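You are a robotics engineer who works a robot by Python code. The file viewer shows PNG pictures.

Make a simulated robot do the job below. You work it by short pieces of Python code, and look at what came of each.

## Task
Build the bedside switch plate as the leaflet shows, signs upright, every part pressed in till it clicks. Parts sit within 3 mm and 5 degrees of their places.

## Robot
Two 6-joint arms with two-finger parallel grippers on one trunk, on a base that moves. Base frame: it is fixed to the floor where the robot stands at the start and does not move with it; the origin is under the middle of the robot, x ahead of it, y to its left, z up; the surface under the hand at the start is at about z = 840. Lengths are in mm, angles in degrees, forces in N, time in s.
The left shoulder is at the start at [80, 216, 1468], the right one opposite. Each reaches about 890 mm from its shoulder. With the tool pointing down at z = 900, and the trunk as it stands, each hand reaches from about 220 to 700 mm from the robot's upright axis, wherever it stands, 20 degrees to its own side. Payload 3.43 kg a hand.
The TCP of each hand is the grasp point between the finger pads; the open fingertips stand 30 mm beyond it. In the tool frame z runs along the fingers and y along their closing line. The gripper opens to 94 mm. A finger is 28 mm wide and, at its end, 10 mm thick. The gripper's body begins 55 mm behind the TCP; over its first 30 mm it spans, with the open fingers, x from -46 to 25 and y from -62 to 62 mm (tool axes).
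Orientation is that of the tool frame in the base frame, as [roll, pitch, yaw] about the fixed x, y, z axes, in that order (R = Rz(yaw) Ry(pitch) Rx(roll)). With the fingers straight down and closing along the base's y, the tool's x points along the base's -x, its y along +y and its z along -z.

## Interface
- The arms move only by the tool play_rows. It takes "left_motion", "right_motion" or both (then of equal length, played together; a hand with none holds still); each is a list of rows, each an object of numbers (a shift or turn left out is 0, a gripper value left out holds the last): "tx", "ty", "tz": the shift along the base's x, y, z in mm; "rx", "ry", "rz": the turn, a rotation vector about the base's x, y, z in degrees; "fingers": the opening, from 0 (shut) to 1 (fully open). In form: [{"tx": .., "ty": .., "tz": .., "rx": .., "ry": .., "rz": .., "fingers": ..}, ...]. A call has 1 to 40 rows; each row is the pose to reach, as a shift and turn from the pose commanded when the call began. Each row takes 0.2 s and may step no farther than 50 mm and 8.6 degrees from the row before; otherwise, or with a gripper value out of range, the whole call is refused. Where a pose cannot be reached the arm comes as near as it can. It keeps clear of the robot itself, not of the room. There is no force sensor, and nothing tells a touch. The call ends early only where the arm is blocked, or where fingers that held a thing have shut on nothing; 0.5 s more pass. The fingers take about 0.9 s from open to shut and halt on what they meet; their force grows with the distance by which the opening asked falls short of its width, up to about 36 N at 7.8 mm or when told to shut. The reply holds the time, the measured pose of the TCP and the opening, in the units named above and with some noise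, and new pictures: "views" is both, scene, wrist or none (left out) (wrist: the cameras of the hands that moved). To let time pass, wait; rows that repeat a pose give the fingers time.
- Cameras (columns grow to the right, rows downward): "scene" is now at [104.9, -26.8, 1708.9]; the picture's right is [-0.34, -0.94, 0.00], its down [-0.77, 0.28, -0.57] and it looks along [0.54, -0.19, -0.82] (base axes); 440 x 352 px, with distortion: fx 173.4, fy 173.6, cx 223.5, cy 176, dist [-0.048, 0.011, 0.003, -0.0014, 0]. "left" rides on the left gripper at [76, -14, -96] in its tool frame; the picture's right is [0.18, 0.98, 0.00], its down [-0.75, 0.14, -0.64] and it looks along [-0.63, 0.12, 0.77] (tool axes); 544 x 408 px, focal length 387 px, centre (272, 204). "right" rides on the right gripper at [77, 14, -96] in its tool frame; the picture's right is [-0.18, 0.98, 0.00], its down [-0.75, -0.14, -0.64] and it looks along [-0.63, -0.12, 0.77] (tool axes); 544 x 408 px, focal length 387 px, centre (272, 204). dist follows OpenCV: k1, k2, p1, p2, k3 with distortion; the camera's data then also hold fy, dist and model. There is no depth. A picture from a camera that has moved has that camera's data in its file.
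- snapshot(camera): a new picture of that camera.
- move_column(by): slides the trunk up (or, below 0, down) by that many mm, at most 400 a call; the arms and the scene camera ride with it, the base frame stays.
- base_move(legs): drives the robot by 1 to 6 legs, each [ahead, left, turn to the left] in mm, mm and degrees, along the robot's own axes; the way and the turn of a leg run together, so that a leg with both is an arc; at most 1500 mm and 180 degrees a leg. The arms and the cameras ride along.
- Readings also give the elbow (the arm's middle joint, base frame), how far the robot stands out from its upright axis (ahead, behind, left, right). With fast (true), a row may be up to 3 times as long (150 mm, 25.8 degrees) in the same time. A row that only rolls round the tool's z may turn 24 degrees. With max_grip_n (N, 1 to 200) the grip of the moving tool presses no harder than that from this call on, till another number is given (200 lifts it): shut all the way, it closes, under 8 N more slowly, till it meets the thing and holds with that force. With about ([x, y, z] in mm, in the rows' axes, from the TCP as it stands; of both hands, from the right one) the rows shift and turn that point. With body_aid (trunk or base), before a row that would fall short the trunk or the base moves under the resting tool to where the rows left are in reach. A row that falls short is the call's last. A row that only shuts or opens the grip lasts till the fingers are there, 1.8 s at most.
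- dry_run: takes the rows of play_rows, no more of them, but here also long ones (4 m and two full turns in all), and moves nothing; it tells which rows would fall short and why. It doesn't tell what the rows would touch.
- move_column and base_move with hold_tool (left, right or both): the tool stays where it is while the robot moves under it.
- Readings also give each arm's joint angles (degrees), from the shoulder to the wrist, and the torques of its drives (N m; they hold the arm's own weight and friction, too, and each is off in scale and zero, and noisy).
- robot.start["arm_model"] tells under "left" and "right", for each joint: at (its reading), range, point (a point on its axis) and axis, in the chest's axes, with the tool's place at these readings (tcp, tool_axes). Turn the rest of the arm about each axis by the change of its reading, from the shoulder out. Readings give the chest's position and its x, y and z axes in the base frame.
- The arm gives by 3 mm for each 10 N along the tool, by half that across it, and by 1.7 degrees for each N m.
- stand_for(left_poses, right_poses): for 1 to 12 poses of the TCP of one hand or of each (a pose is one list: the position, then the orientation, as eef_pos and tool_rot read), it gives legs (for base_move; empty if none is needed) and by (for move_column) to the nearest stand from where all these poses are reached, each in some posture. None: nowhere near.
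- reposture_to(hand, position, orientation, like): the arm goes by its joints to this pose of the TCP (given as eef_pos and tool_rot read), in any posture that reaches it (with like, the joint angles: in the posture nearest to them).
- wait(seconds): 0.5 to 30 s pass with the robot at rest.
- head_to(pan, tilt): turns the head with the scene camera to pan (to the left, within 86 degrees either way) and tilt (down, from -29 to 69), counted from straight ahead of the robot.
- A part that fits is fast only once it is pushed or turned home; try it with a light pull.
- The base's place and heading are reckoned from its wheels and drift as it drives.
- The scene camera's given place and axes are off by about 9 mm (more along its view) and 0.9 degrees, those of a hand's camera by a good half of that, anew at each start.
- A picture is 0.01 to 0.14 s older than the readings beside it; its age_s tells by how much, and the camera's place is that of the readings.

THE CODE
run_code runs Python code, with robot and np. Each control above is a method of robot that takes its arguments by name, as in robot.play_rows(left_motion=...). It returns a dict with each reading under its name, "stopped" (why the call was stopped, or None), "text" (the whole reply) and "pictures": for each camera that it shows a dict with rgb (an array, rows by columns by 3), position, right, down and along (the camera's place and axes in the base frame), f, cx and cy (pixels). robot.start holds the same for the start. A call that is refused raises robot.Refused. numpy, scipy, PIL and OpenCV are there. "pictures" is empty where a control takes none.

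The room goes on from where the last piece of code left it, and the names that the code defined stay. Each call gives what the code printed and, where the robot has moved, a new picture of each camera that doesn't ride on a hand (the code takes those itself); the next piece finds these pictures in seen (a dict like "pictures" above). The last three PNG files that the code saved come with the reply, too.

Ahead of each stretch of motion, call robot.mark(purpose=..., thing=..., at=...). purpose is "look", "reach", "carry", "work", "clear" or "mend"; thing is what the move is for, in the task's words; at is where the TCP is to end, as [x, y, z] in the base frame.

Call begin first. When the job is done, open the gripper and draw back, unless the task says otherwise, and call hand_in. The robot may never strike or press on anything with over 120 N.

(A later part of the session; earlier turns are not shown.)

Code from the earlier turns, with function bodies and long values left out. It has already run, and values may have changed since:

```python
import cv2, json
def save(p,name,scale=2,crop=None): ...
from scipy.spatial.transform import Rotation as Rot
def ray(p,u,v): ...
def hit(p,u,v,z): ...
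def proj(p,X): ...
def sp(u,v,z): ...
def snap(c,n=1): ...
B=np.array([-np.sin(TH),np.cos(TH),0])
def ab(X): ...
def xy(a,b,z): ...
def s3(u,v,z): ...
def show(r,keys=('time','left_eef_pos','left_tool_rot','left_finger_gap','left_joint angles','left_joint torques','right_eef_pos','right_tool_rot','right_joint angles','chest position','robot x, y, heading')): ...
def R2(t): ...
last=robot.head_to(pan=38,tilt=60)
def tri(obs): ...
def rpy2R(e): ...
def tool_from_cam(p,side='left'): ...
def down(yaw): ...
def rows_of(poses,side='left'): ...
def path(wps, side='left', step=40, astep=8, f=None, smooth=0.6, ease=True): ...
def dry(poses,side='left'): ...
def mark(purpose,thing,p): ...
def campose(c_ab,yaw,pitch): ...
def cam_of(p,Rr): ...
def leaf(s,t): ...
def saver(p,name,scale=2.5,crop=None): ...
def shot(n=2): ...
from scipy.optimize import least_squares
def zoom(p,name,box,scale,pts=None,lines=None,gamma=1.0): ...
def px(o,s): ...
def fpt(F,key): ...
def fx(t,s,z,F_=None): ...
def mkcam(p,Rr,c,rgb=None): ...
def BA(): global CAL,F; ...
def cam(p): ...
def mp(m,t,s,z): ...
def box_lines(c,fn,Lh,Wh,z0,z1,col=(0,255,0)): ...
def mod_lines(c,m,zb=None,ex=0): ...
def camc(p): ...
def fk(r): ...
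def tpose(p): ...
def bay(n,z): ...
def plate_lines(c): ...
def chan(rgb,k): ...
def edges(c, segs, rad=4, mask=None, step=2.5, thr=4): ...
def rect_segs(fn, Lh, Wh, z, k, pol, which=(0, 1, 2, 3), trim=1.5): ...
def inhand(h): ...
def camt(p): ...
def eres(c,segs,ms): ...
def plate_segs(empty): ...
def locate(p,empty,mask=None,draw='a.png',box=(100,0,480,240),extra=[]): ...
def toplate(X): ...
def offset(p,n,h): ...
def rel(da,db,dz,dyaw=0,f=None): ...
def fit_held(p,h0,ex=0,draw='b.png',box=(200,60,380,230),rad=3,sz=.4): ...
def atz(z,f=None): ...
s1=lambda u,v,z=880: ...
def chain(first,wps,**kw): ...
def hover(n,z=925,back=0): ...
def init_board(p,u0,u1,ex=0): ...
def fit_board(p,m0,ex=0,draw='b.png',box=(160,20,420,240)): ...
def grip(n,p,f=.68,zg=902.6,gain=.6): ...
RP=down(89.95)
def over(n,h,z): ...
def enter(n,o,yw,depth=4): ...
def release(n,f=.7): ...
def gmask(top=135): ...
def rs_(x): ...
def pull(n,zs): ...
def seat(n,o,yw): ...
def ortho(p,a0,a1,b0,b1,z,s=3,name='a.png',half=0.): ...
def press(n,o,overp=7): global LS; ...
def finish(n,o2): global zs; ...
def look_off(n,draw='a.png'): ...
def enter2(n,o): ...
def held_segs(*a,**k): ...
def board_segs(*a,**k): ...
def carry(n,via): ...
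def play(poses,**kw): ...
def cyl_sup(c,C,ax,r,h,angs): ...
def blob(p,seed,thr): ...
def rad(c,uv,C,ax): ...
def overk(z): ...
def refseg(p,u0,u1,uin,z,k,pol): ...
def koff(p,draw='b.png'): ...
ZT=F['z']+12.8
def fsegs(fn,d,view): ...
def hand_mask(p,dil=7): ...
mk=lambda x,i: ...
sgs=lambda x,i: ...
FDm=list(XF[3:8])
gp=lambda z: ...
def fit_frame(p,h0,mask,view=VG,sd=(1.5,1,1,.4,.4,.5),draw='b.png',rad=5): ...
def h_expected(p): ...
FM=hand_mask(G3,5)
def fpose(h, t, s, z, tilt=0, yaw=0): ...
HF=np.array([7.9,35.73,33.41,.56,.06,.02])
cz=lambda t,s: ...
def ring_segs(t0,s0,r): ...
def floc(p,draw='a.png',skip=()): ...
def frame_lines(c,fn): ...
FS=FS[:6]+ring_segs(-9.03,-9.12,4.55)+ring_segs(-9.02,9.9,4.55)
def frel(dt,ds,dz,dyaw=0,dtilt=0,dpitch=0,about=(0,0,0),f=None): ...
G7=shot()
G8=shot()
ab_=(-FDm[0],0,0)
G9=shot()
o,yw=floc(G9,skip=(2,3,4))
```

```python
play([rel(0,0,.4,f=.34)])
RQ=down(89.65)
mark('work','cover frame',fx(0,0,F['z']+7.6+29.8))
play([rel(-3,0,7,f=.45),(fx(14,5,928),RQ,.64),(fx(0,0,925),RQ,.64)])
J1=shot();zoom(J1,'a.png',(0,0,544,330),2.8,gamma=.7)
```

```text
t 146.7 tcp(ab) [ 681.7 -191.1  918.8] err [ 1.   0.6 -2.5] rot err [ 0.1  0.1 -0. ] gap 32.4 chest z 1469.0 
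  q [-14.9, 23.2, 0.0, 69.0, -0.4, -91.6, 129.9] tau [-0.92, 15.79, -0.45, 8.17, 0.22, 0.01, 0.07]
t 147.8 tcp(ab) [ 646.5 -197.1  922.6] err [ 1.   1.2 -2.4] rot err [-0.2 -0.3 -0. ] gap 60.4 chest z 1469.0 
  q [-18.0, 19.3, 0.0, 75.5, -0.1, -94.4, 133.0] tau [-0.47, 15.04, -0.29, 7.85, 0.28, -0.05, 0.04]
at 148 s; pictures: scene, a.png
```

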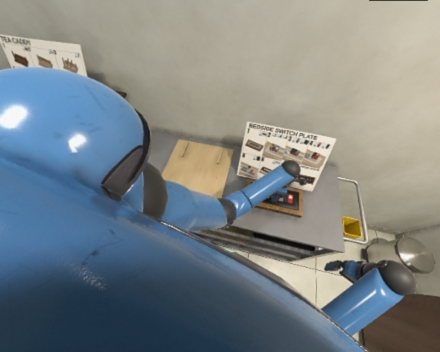

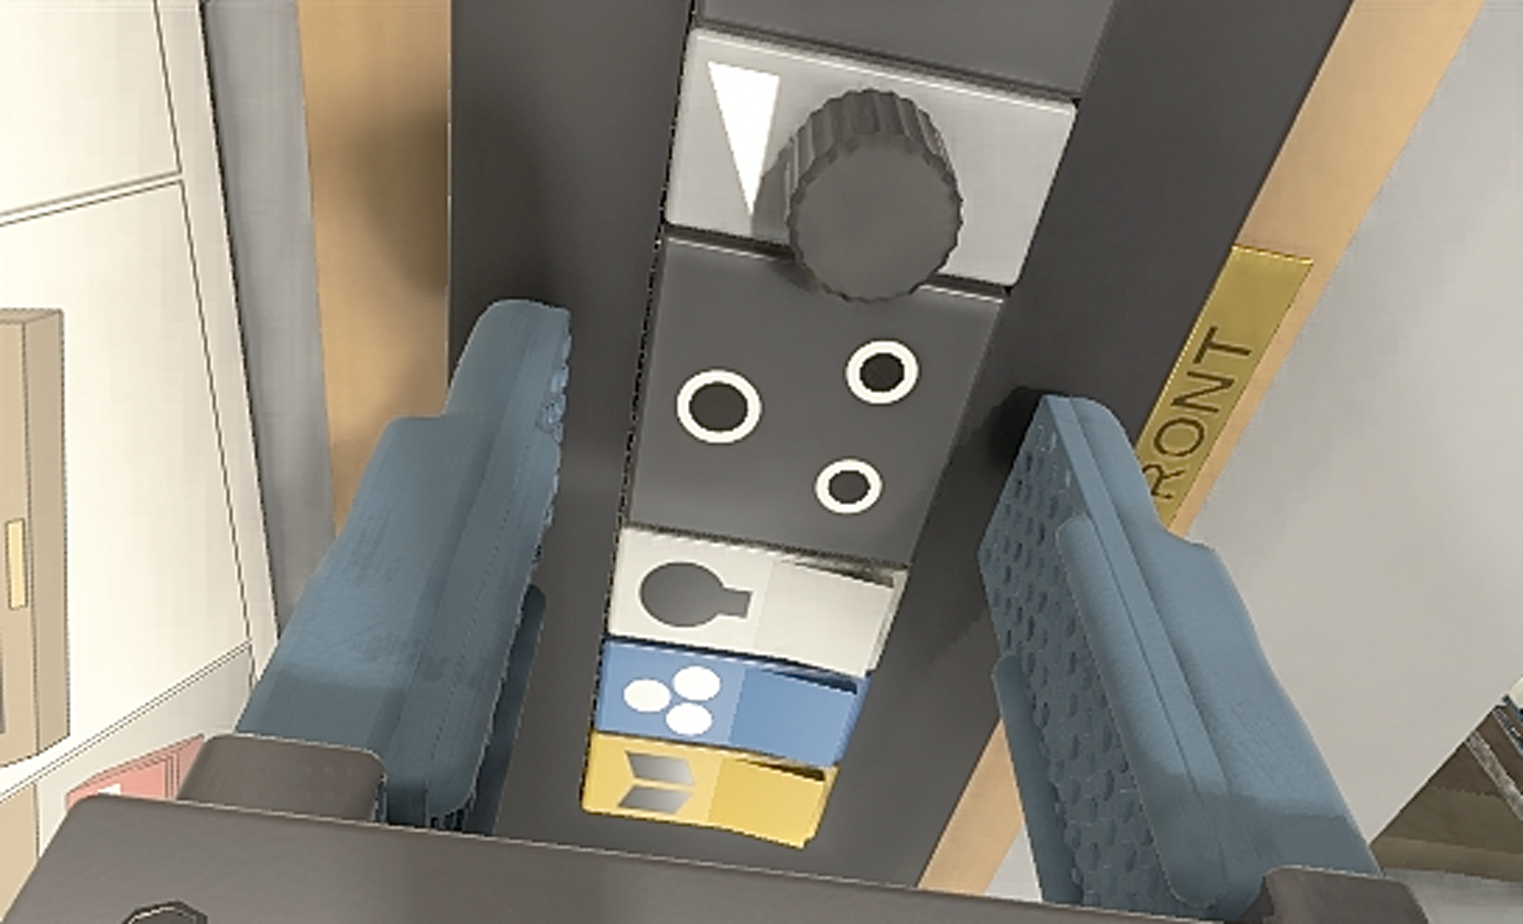

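```python
def fstate(p,draw='a.png'):
    mask=hand_mask(p,6);p0,R0=tpose(p);zw=F['z']-F['pt'];oW,th=FDm[2],FDm[4]
    def sg(x):
        fn=lambda t,s,z:fx(t+x[6]-s*np.radians(x[8]),s,F['z']+x[7]+z+s*np.radians(x[9]))
        return [(fn(oW-.3,-120,th-.5),fn(oW-.3,120,th-.5),fn(0,0,th),'Y',-1),(fn(-oW+.3,-120,th-.5),fn(-oW+.3,120,th-.5),fn(0,0,th),'Y',-1)]+rect_segs(fx,F['wW'],F['wL'],zw,'S',1,which=(0,2))+FS[:2]+FS[6:]
    x=np.zeros(10);mk=lambda x:mkcam(p0+x[:3],Rot.from_rotvec(x[3:6],degrees=True)*R0,CAL,p['rgb'])
    for it in range(3):
        ms=edges(mk(x),sg(x),rad=5 if it==0 else 2.2,mask=mask,step=2)
        s=least_squares(lambda x:np.r_[eres(mk(x),sg(x),ms)/.7,x[:3]/.6,x[3:6]/.15,x[6:]/[2,4,.5,.5]],x,loss='soft_l1');x=s.x
    with np.printoptions(precision=2): print('tool vis',toplate(p0+x[:3]),'frame t,z,yaw,pitch',x[6:],'rms',eres(mk(x),sg(x),ms).std().round(2))
    if draw: zoom(p,draw,(0,0,544,330),2.4,gamma=.7,pts=[m[2] for m in ms])
    return x
fstate(J1,None)
pc=lambda z:(fx(-.4,-.8,z),RQ,.64)
play([pc(917),pc(913),pc(909),pc(905.5),pc(902.5)])
J2=shot();fstate(J2)
```

```text
tool vis [ 1.    1.49 46.86] frame t,z,yaw,pitch [-0.36  0.82  0.72 -1.51] rms 0.42
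t 149.0 tcp(ab) [ 646.6 -197.9  913.5] err [ 1.5  1.1 11. ] rot err [ 0.1 -0.   0. ] gap 60.6 chest z 1467.8 
  q [-18.1, 20.3, 0.0, 72.1, 0.0, -92.5, 133.0] tau [-2.84, 6.68, -0.4, 0.83, 0.71, 1.82, 0.15]
tool vis [ 0.26  0.64 38.  ] frame t,z,yaw,pitch [-0.12  0.36 -0.09  0.05] rms 0.33
at 149 s; pictures: scene, a.png
```

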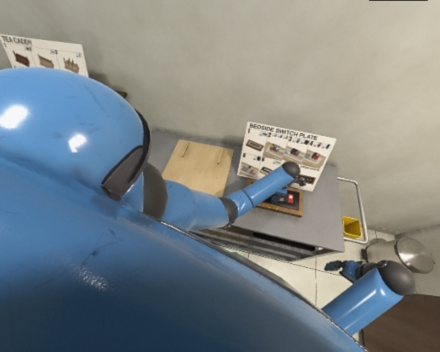

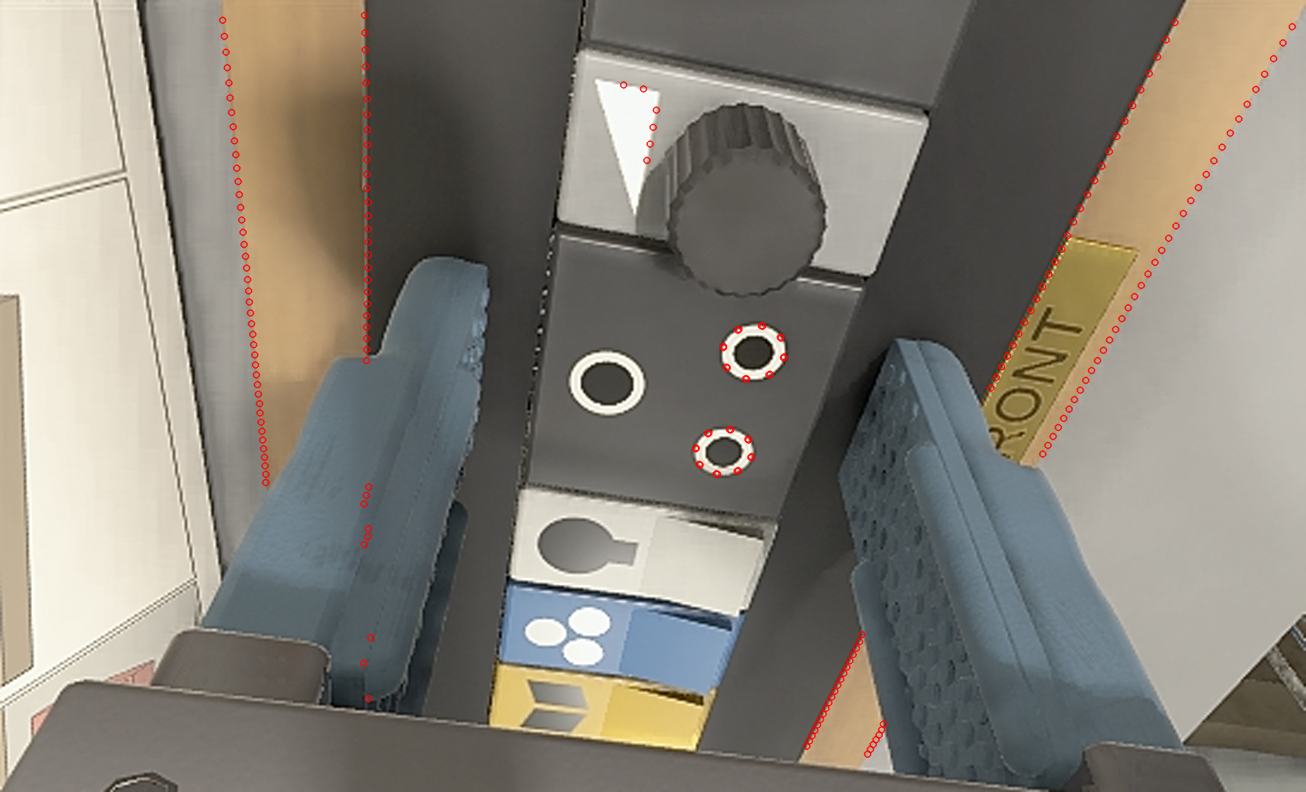

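```python
RT=Rot.from_rotvec(-5.5*B,degrees=True)*RQ
pt=lambda z,f=.87:(fx(-16.3-.6,-.8,F['z']+z),RT,f)
mark('work','cover frame',pt(36.1)[0])
play([pc(912),(fx(-2,-.8,921),RQ,.87),(fx(-10,-.8,926),Rot.from_rotvec(-3*B,degrees=True)*RQ,.87),pt(48),pt(42),pt(38)])
J3=shot();x3=fstate(J3)
P,Q=tpose(J3);P=P+x3[:3];gp_=last['left_finger_gap']/2
print('tips',toplate(P+Q.apply([0,gp_,29.8])),toplate(P+Q.apply([0,-gp_,29.8])))
```

```text
t 150.7 tcp(ab) [ 629.3 -197.5  912.2] err [ 0.7  1.4 -1.4] rot err [-0.   0.2 -0.1] gap 81.4 chest z 1468.5 
  q [-21.3, 15.2, 0.0, 79.4, -3.8, -90.8, 136.0] tau [-0.98, 13.56, -0.24, 8.58, 0.19, 0.05, 0.06]
tool vis [-16.59   0.24  36.11] frame t,z,yaw,pitch [-0.2   0.18  0.06 -0.46] rms 0.28
tips [-54.3   0.2   2.6] [26.7  0.3 10.2]
at 151 s; pictures: scene, a.png
```

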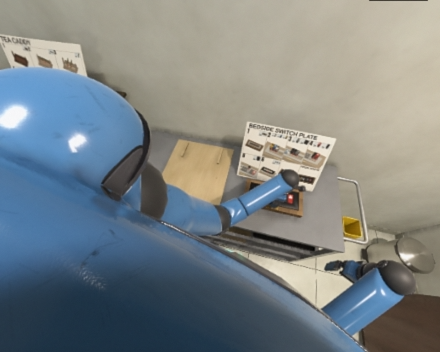

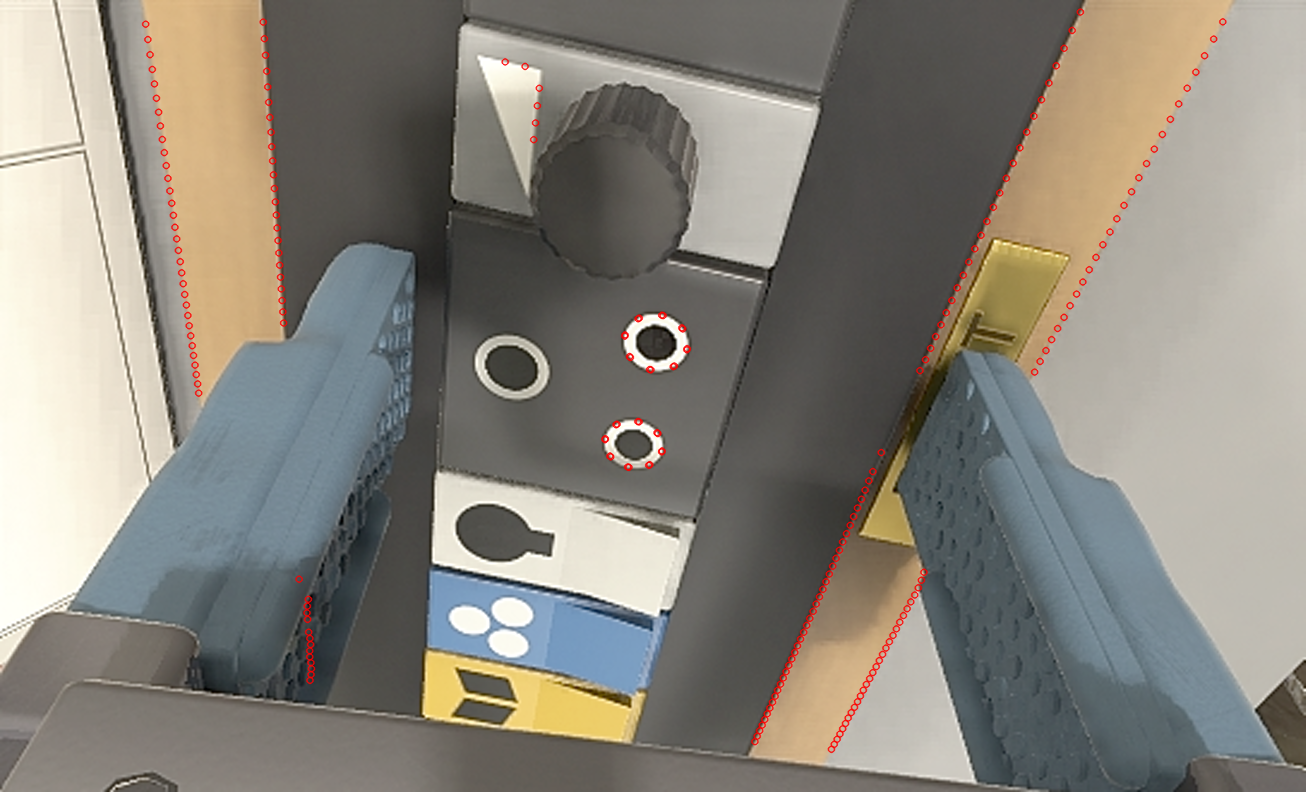

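```python
def hand_mask(p,dil=7):
    r=cv2.GaussianBlur(p['rgb'],(5,5),0).astype(float);m=((r[...,2]-r[...,0])>.18*r[...,2]+1).astype(np.uint8)
    n,lab,st,_=cv2.connectedComponentsWithStats(m);m=np.zeros_like(m)
    for i in range(1,n):
        if st[i,4]>5000:
            q=np.argwhere(lab==i)[:,::-1];lo=q[q[:,1]>q[:,1].max()-45]
            cv2.fillConvexPoly(m,cv2.convexHull(np.r_[q,lo+[12,30],lo+[-12,30]].astype(np.int32)),1)
    cv2.fillPoly(m,[np.array([(0,281),(544,342),(544,408),(0,408)])],1)
    return 1-cv2.dilate(m,np.ones((2*dil+1,2*dil+1),np.uint8))
for p in (J1,J2,J3): fstate(p,None)
play([rel(.3,0,-.5,f=.70)],max_grip_n=6)
J4=shot();fstate(J4,'a.png')
if last['left_finger_gap']<73:
    play([rel(0,0,1.5),rel(0,0,3)])
    J5=shot();fstate(J5,'b.png')
```

```text
tool vis [ 1.    1.47 46.88] frame t,z,yaw,pitch [-0.1   1.34  0.09 -0.25] rms 0.17
tool vis [ 0.27  0.62 38.01] frame t,z,yaw,pitch [-0.25  0.17  0.16 -0.33] rms 0.23
tool vis [-16.59   0.25  36.1 ] frame t,z,yaw,pitch [-0.14  0.37 -0.12  0.05] rms 0.18
t 155.8 tcp(ab) [ 629.3 -199.2  912.1] err [ 0.5 -0.3 -1. ] rot err [ 0.1 -0.  -0.1] gap 71.9 chest z 1468.5 
  q [-21.4, 15.2, 0.0, 79.3, -4.0, -90.7, 136.1] tau [-0.77, 13.5, -0.31, 8.25, 0.1, 0.24, 0.08]
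tool vis [-16.12   0.14  35.63] frame t,z,yaw,pitch [ 0.05  0.38 -0.12  0.01] rms 0.25
t 156.5 tcp(ab) [ 629.1 -198.9  911.4] err [ 0.2 -0.  -4.7] rot err [ 0.1  0.1 -0.1] gap 71.7 chest z 1467.5 
  q [-21.4, 15.1, 0.0, 79.5, -4.0, -91.0, 136.1] tau [-0.35, 16.58, -0.21, 10.14, -0.08, 0.12, 0.07]
tool vis [-15.77   0.02  36.22] frame t,z,yaw,pitch [ 0.21  0.4  -0.08 -0.05] rms 0.13
at 157 s; pictures: scene, a.png, b.png
```

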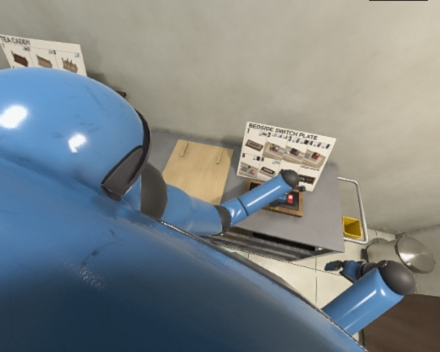

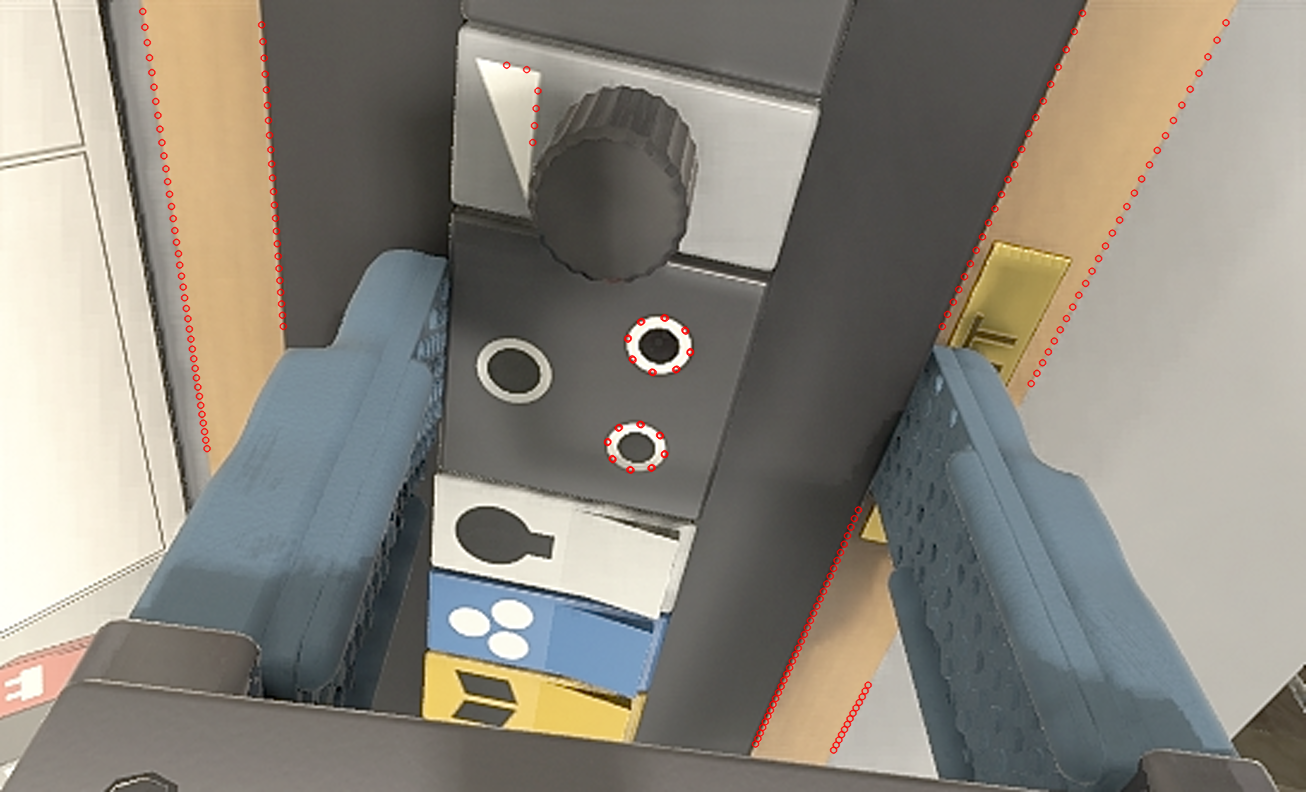

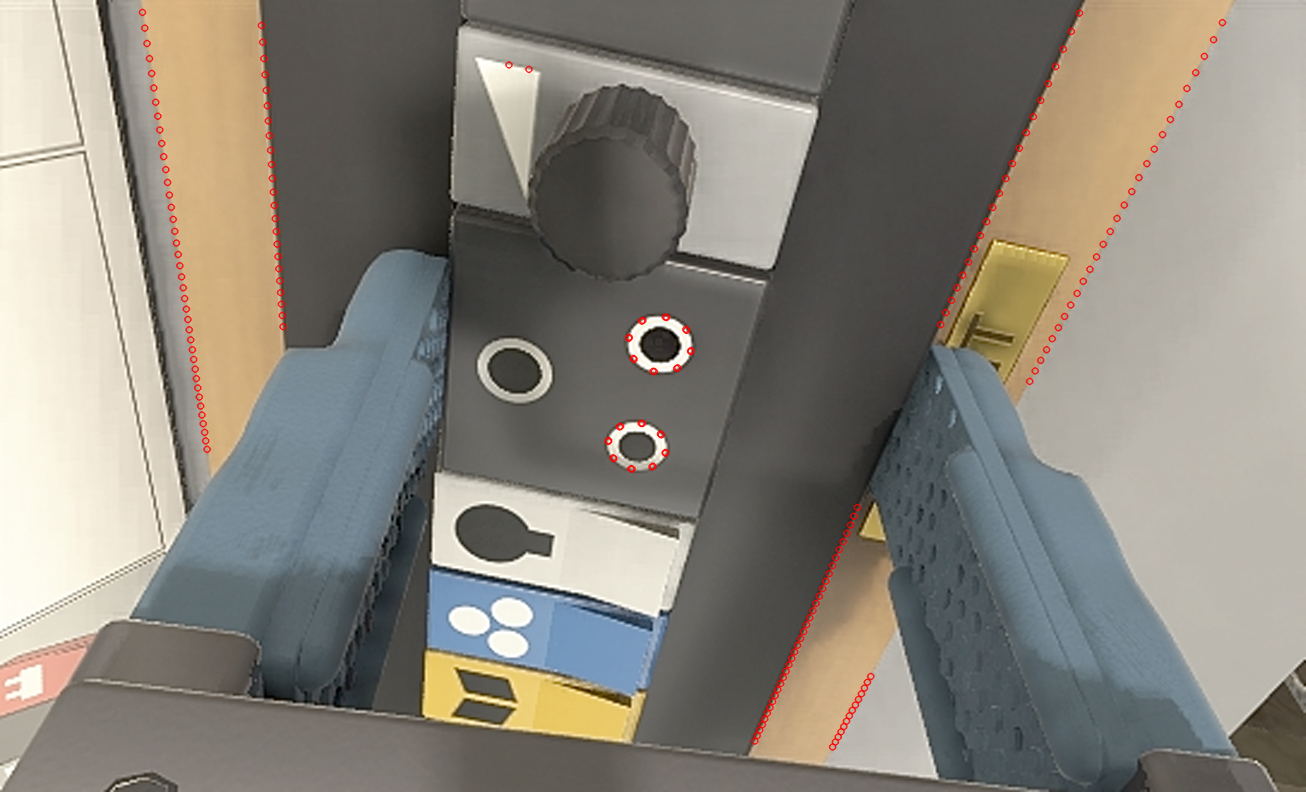

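```python
mark('clear','cover frame',pt(45)[0])
play([rel(0,0,-2.5),rel(0,0,-2.5,f=.9)],max_grip_n=200)
J6=shot();fstate(J6,None)
def patch_shift(pa,pb,box):
    x0,y0,x1,y1=box;A_=cv2.GaussianBlur(pa['rgb'].mean(2).astype(np.float32),(0,0),1);B_=cv2.GaussianBlur(pb['rgb'].mean(2).astype(np.float32),(0,0),1)
    W=np.array([[1,0,x0],[0,1,y0]],np.float32)
    _,W=cv2.findTransformECC(A_[y0:y1,x0:x1],B_,W,cv2.MOTION_TRANSLATION,(3,100,1e-5),None,1);return (W[:,2]-[x0,y0]).round(2).tolist()
for nm,p in (('pinch',J4),('pull',J5),('free',J6)):
    print(nm,{k:patch_shift(J3,p,b) for k,b in dict(wedge=(196,18,230,50),ring1=(255,126,292,160),ring2=(248,170,281,199),bulb=(186,206,234,238),fan=(183,246,226,277),label=(415,95,450,115),frame=(425,10,450,40),wood=(488,10,512,40)).items()})
zoom(J6,'a.png',(150,0,400,320),4,gamma=.7)
```

```text
t 157.8 tcp(ab) [ 629.5 -198.9  912.2] err [ 0.6  0.  -1.4] rot err [ 0.2  0.2 -0.2] gap 84.5 chest z 1468.9 
  q [-21.2, 15.3, 0.0, 79.3, -3.9, -90.9, 135.9] tau [-1.05, 13.11, -0.35, 8.26, 0.11, 0.11, 0.07]
tool vis [-14.74   0.38  36.75] frame t,z,yaw,pitch [ 0.3   0.38 -0.09 -0.03] rms 0.19
pinch {'wedge': [-0.67, 0.98], 'ring1': [1.33, 1.19], 'ring2': [1.16, 1.22], 'bulb': [-0.12, 0.95], 'fan': [-0.03, 0.83], 'label': [0.77, 1.14], 'frame': [0.61, 0.9], 'wood': [1.09, -0.03]}
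pull {'wedge': [-0.86, 0.62], 'ring1': [1.67, 0.75], 'ring2': [1.47, 0.76], 'bulb': [-0.27, 0.28], 'fan': [-0.16, 0.15], 'label': [-0.21, 0.55], 'frame': [-0.56, 0.95], 'wood': [-0.31, 0.43]}
free {'wedge': [2.31, -0.67], 'ring1': [4.61, -0.23], 'ring2': [4.07, -0.17], 'bulb': [1.81, -0.8], 'fan': [1.72, -0.87], 'label': [2.58, -0.78], 'frame': [1.33, 1.44], 'wood': [2.22, -0.62]}
at 158 s; pictures: scene, a.png
```

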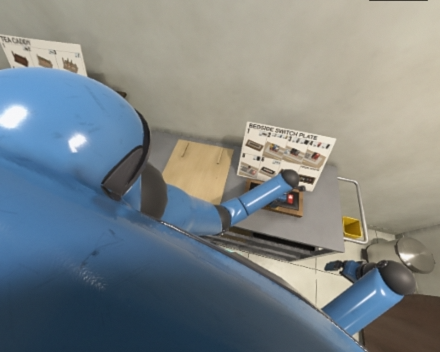

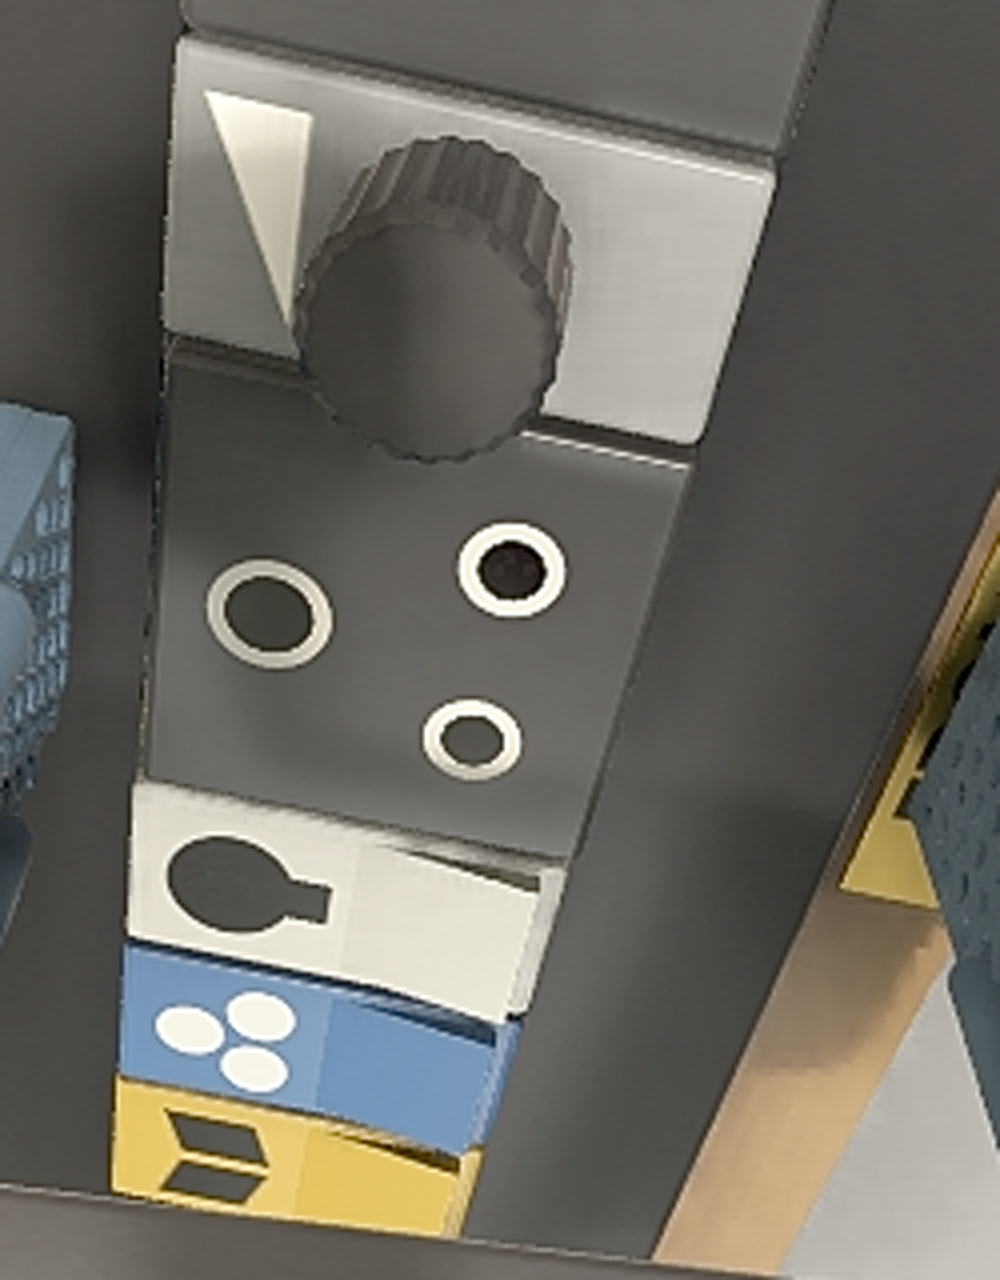

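```python
mark('mend','socket',fx(0,0,F['z']+39.3))
play([pt(47,.9),(fx(-8,-.8,925),Rot.from_rotvec(-2.5*B,degrees=True)*RQ,.75),(fx(-.9,-.8,922),RP,.6),(fx(-.9,-.8,918),RP,.6),(fx(-.9,-.8,916.5),RP,.6)])
FS=FS[:6]
J7=shot();x7=fstate(J7,'a.png')
```

```text
t 159.0 tcp(ab) [ 645.4 -198.   914.9] err [ 0.8  1.  -1.6] rot err [-0.2 -0.2  0.1] gap 56.3 chest z 1468.9 
  q [-18.2, 19.3, 0.0, 74.0, 0.1, -93.1, 133.6] tau [-0.39, 15.11, -0.29, 7.94, 0.17, 0.1, 0.01]
tool vis [-1.16  0.31 39.18] frame t,z,yaw,pitch [-0.17  0.33  0.01 -0.12] rms 0.33
at 159 s; pictures: scene, a.png
```

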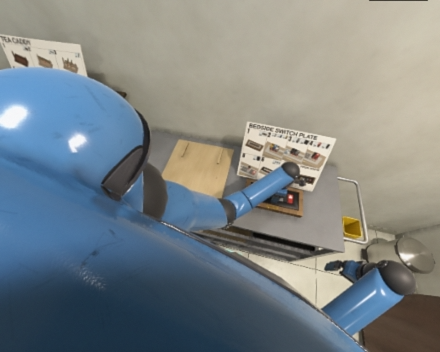

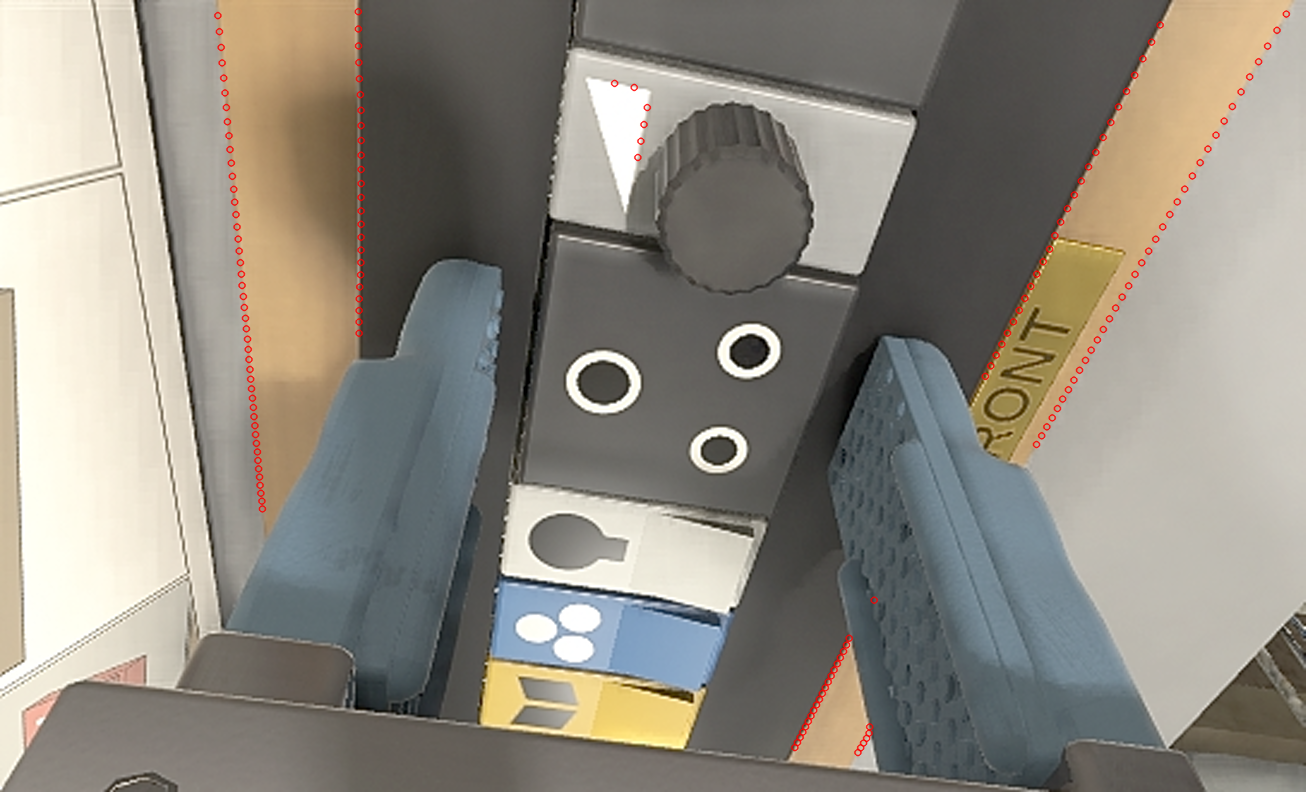

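```python
def sock(p,draw=None):
    x=fstate(p,draw);p0,R0=tpose(p);c=mkcam(p0+x[:3],Rot.from_rotvec(x[3:6],degrees=True)*R0,CAL,p['rgb']);p['vis']=(p0+x[:3],Rot.from_rotvec(x[3:6],degrees=True)*R0)
    g=cv2.resize(p['rgb'].mean(2).astype(np.float32),None,fx=4,fy=4,interpolation=cv2.INTER_CUBIC);out=[]
    for t0,s0 in ((-9.03,-9.12),(-9.02,9.9)):
        q=(proj(c,cz(t0,s0))[0]*4).astype(int);w=g[q[1]-75:q[1]+85,q[0]-80:q[0]+80];m=(w>(np.median(w)+np.percentile(w,97))/2).astype(np.uint8)
        ct_=max(cv2.findContours(m,cv2.RETR_EXTERNAL,cv2.CHAIN_APPROX_NONE)[0],key=cv2.contourArea);e=cv2.fitEllipse(ct_)
        u=(np.array(e[0])+.5+[q[0]-80,q[1]-75])/4;out.append((toplate(hit(c,*u,ZT))[:2]-[t0,s0]).round(2).tolist()+u.round(2).tolist())
    print('socket rings off (t,s), px',out)
for p in (J1,J2,J3,J6,J7): sock(p)
play([rel(.8,0,0,f=.52),rel(.8,0,0,f=0.)],max_grip_n=20)
J8=shot();sock(J8,'a.png')
play([rel(0,0,1.5),rel(0,0,3)])
J9=shot();sock(J9,'b.png')
```

```text
tool vis [ 1.07  1.62 46.85] frame t,z,yaw,pitch [-0.08  1.33  0.08 -0.26] rms 0.15
socket rings off (t,s), px [[0.13, 0.17, 315.05, 132.92], [0.03, 0.0, 303.04, 173.81]]
tool vis [ 0.28  0.76 38.01] frame t,z,yaw,pitch [-0.25  0.18  0.17 -0.33] rms 0.22
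socket rings off (t,s), px [[0.07, 0.18, 313.99, 146.86], [-0.03, -0.02, 301.59, 188.25]]
tool vis [-16.55   0.36  36.11] frame t,z,yaw,pitch [-0.12  0.37 -0.13  0.05] rms 0.17
socket rings off (t,s), px [[0.09, 0.13, 273.29, 142.71], [-0.0, -0.13, 264.05, 185.02]]
tool vis [-15.92   0.53  36.45] frame t,z,yaw,pitch [-0.13  0.37 -0.13  0.06] rms 0.15
socket rings off (t,s), px [[-0.85, 0.07, 277.96, 142.51], [-0.84, -0.14, 268.09, 184.8]]
tool vis [-1.16  0.31 39.18] frame t,z,yaw,pitch [-0.17  0.33  0.01 -0.12] rms 0.33
socket rings off (t,s), px [[-0.84, 0.14, 312.19, 146.26], [-0.86, 0.01, 299.49, 187.53]]
t 160.4 tcp(ab) [ 644.4 -198.4  915. ] err [-1.   0.6 -1.5] rot err [-0.   0.1  0.1] gap 44.2 chest z 1468.9 
  q [-18.1, 19.6, 0.0, 73.7, 0.1, -93.3, 133.4] tau [0.16, 15.33, -0.31, 8.86, 0.02, 0.56, 0.02]
tool vis [-0.57  0.85 38.95] frame t,z,yaw,pitch [-0.1   0.48 -0.13  0.14] rms 0.3
socket rings off (t,s), px [[-0.58, 0.1, 313.34, 145.11], [-0.51, -0.04, 300.3, 186.47]]
t 161.0 tcp(ab) [ 644.5 -198.5  915.1] err [-0.9  0.6 -4.4] rot err [0.1 0.4 0.1] gap 44.2 chest z 1468.4 
  q [-18.2, 19.5, 0.0, 73.8, 0.1, -93.6, 133.5] tau [-1.29, 18.75, -0.23, 10.41, 0.2, 0.46, 0.08]
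tool vis [-0.41  0.76 38.99] frame t,z,yaw,pitch [-0.08  0.46 -0.13  0.14] rms 0.29
socket rings off (t,s), px [[-0.5, 0.09, 313.29, 145.12], [-0.44, -0.04, 300.25, 186.44]]
at 161 s; pictures: scene, a.png, b.png
```

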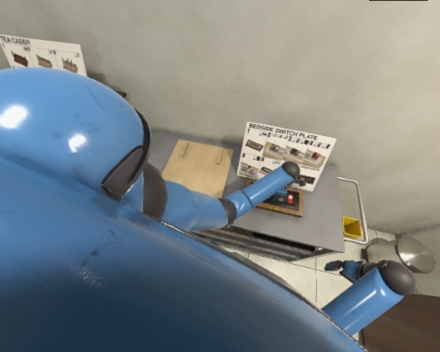

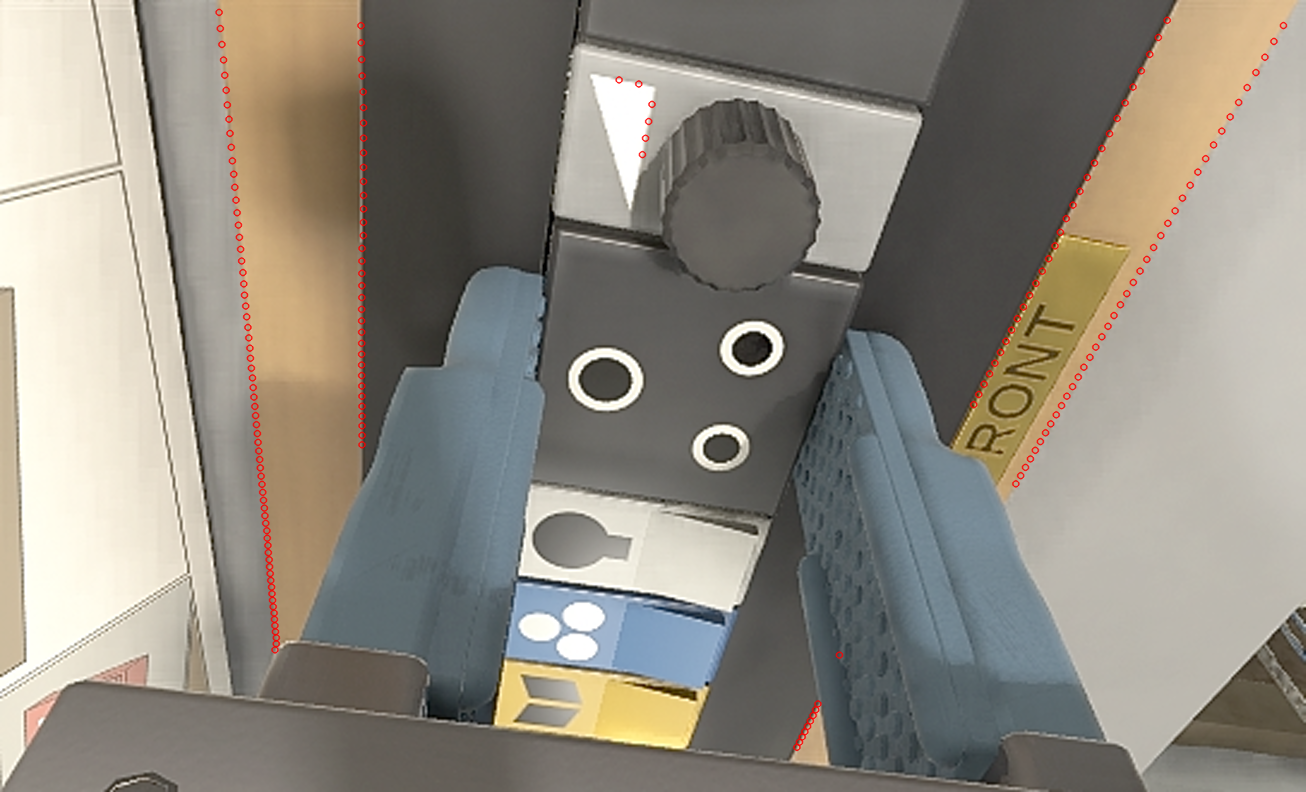

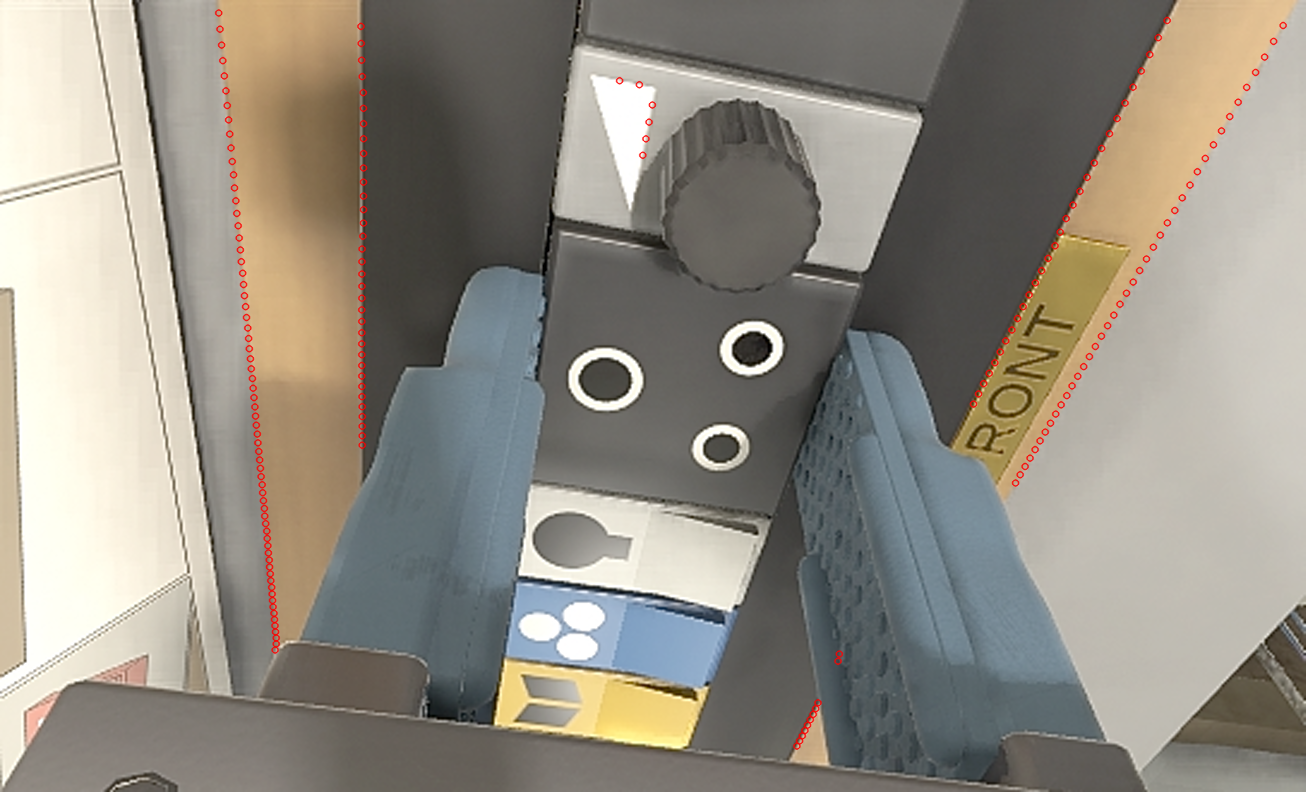

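```python
pe=xy(565,-215,995)
mark('clear','bedside switch plate',pe)
play([rel(0,0,-3.5),rel(0,0,-3.5,f=.7)],max_grip_n=200)
play(chain([atz(932,1.),atz(955,1.)],[(pe,down(10))],f=1.,astep=8.4))
Z1=shot(4);saver(Z1,'a.png',2.8)
ortho(cam(Z1),565,730,-360,-40,ZT,4.5,'b.png',half=.5)
S3=snap('scene',4);save(S3,'c.png',5,(140,105,370,250))
```

```text
t 162.0 tcp(ab) [ 644.8 -198.   914.1] err [-0.6  1.  -1.9] rot err [-0.  -0.1  0. ] gap 66.1 chest z 1468.3 
  q [-18.1, 19.5, 0.0, 73.7, 0.0, -93.0, 133.4] tau [-1.13, 14.33, -0.23, 8.33, 0.18, 0.07, 0.1]
t 165.1 tcp(ab) [ 567.2 -215.7  994.4] err [ 2.2 -0.7 -0.6] rot err [-0.   0.1  0. ] gap 94.1 chest z 1468.3 
  q [-27.1, 13.9, 0.0, 96.1, 0.0, -110.1, 62.4] tau [-1.28, 12.92, -0.34, 7.86, 0.15, 0.09, 0.03]
at 165 s; pictures: scene, a.png, b.png, c.png
```

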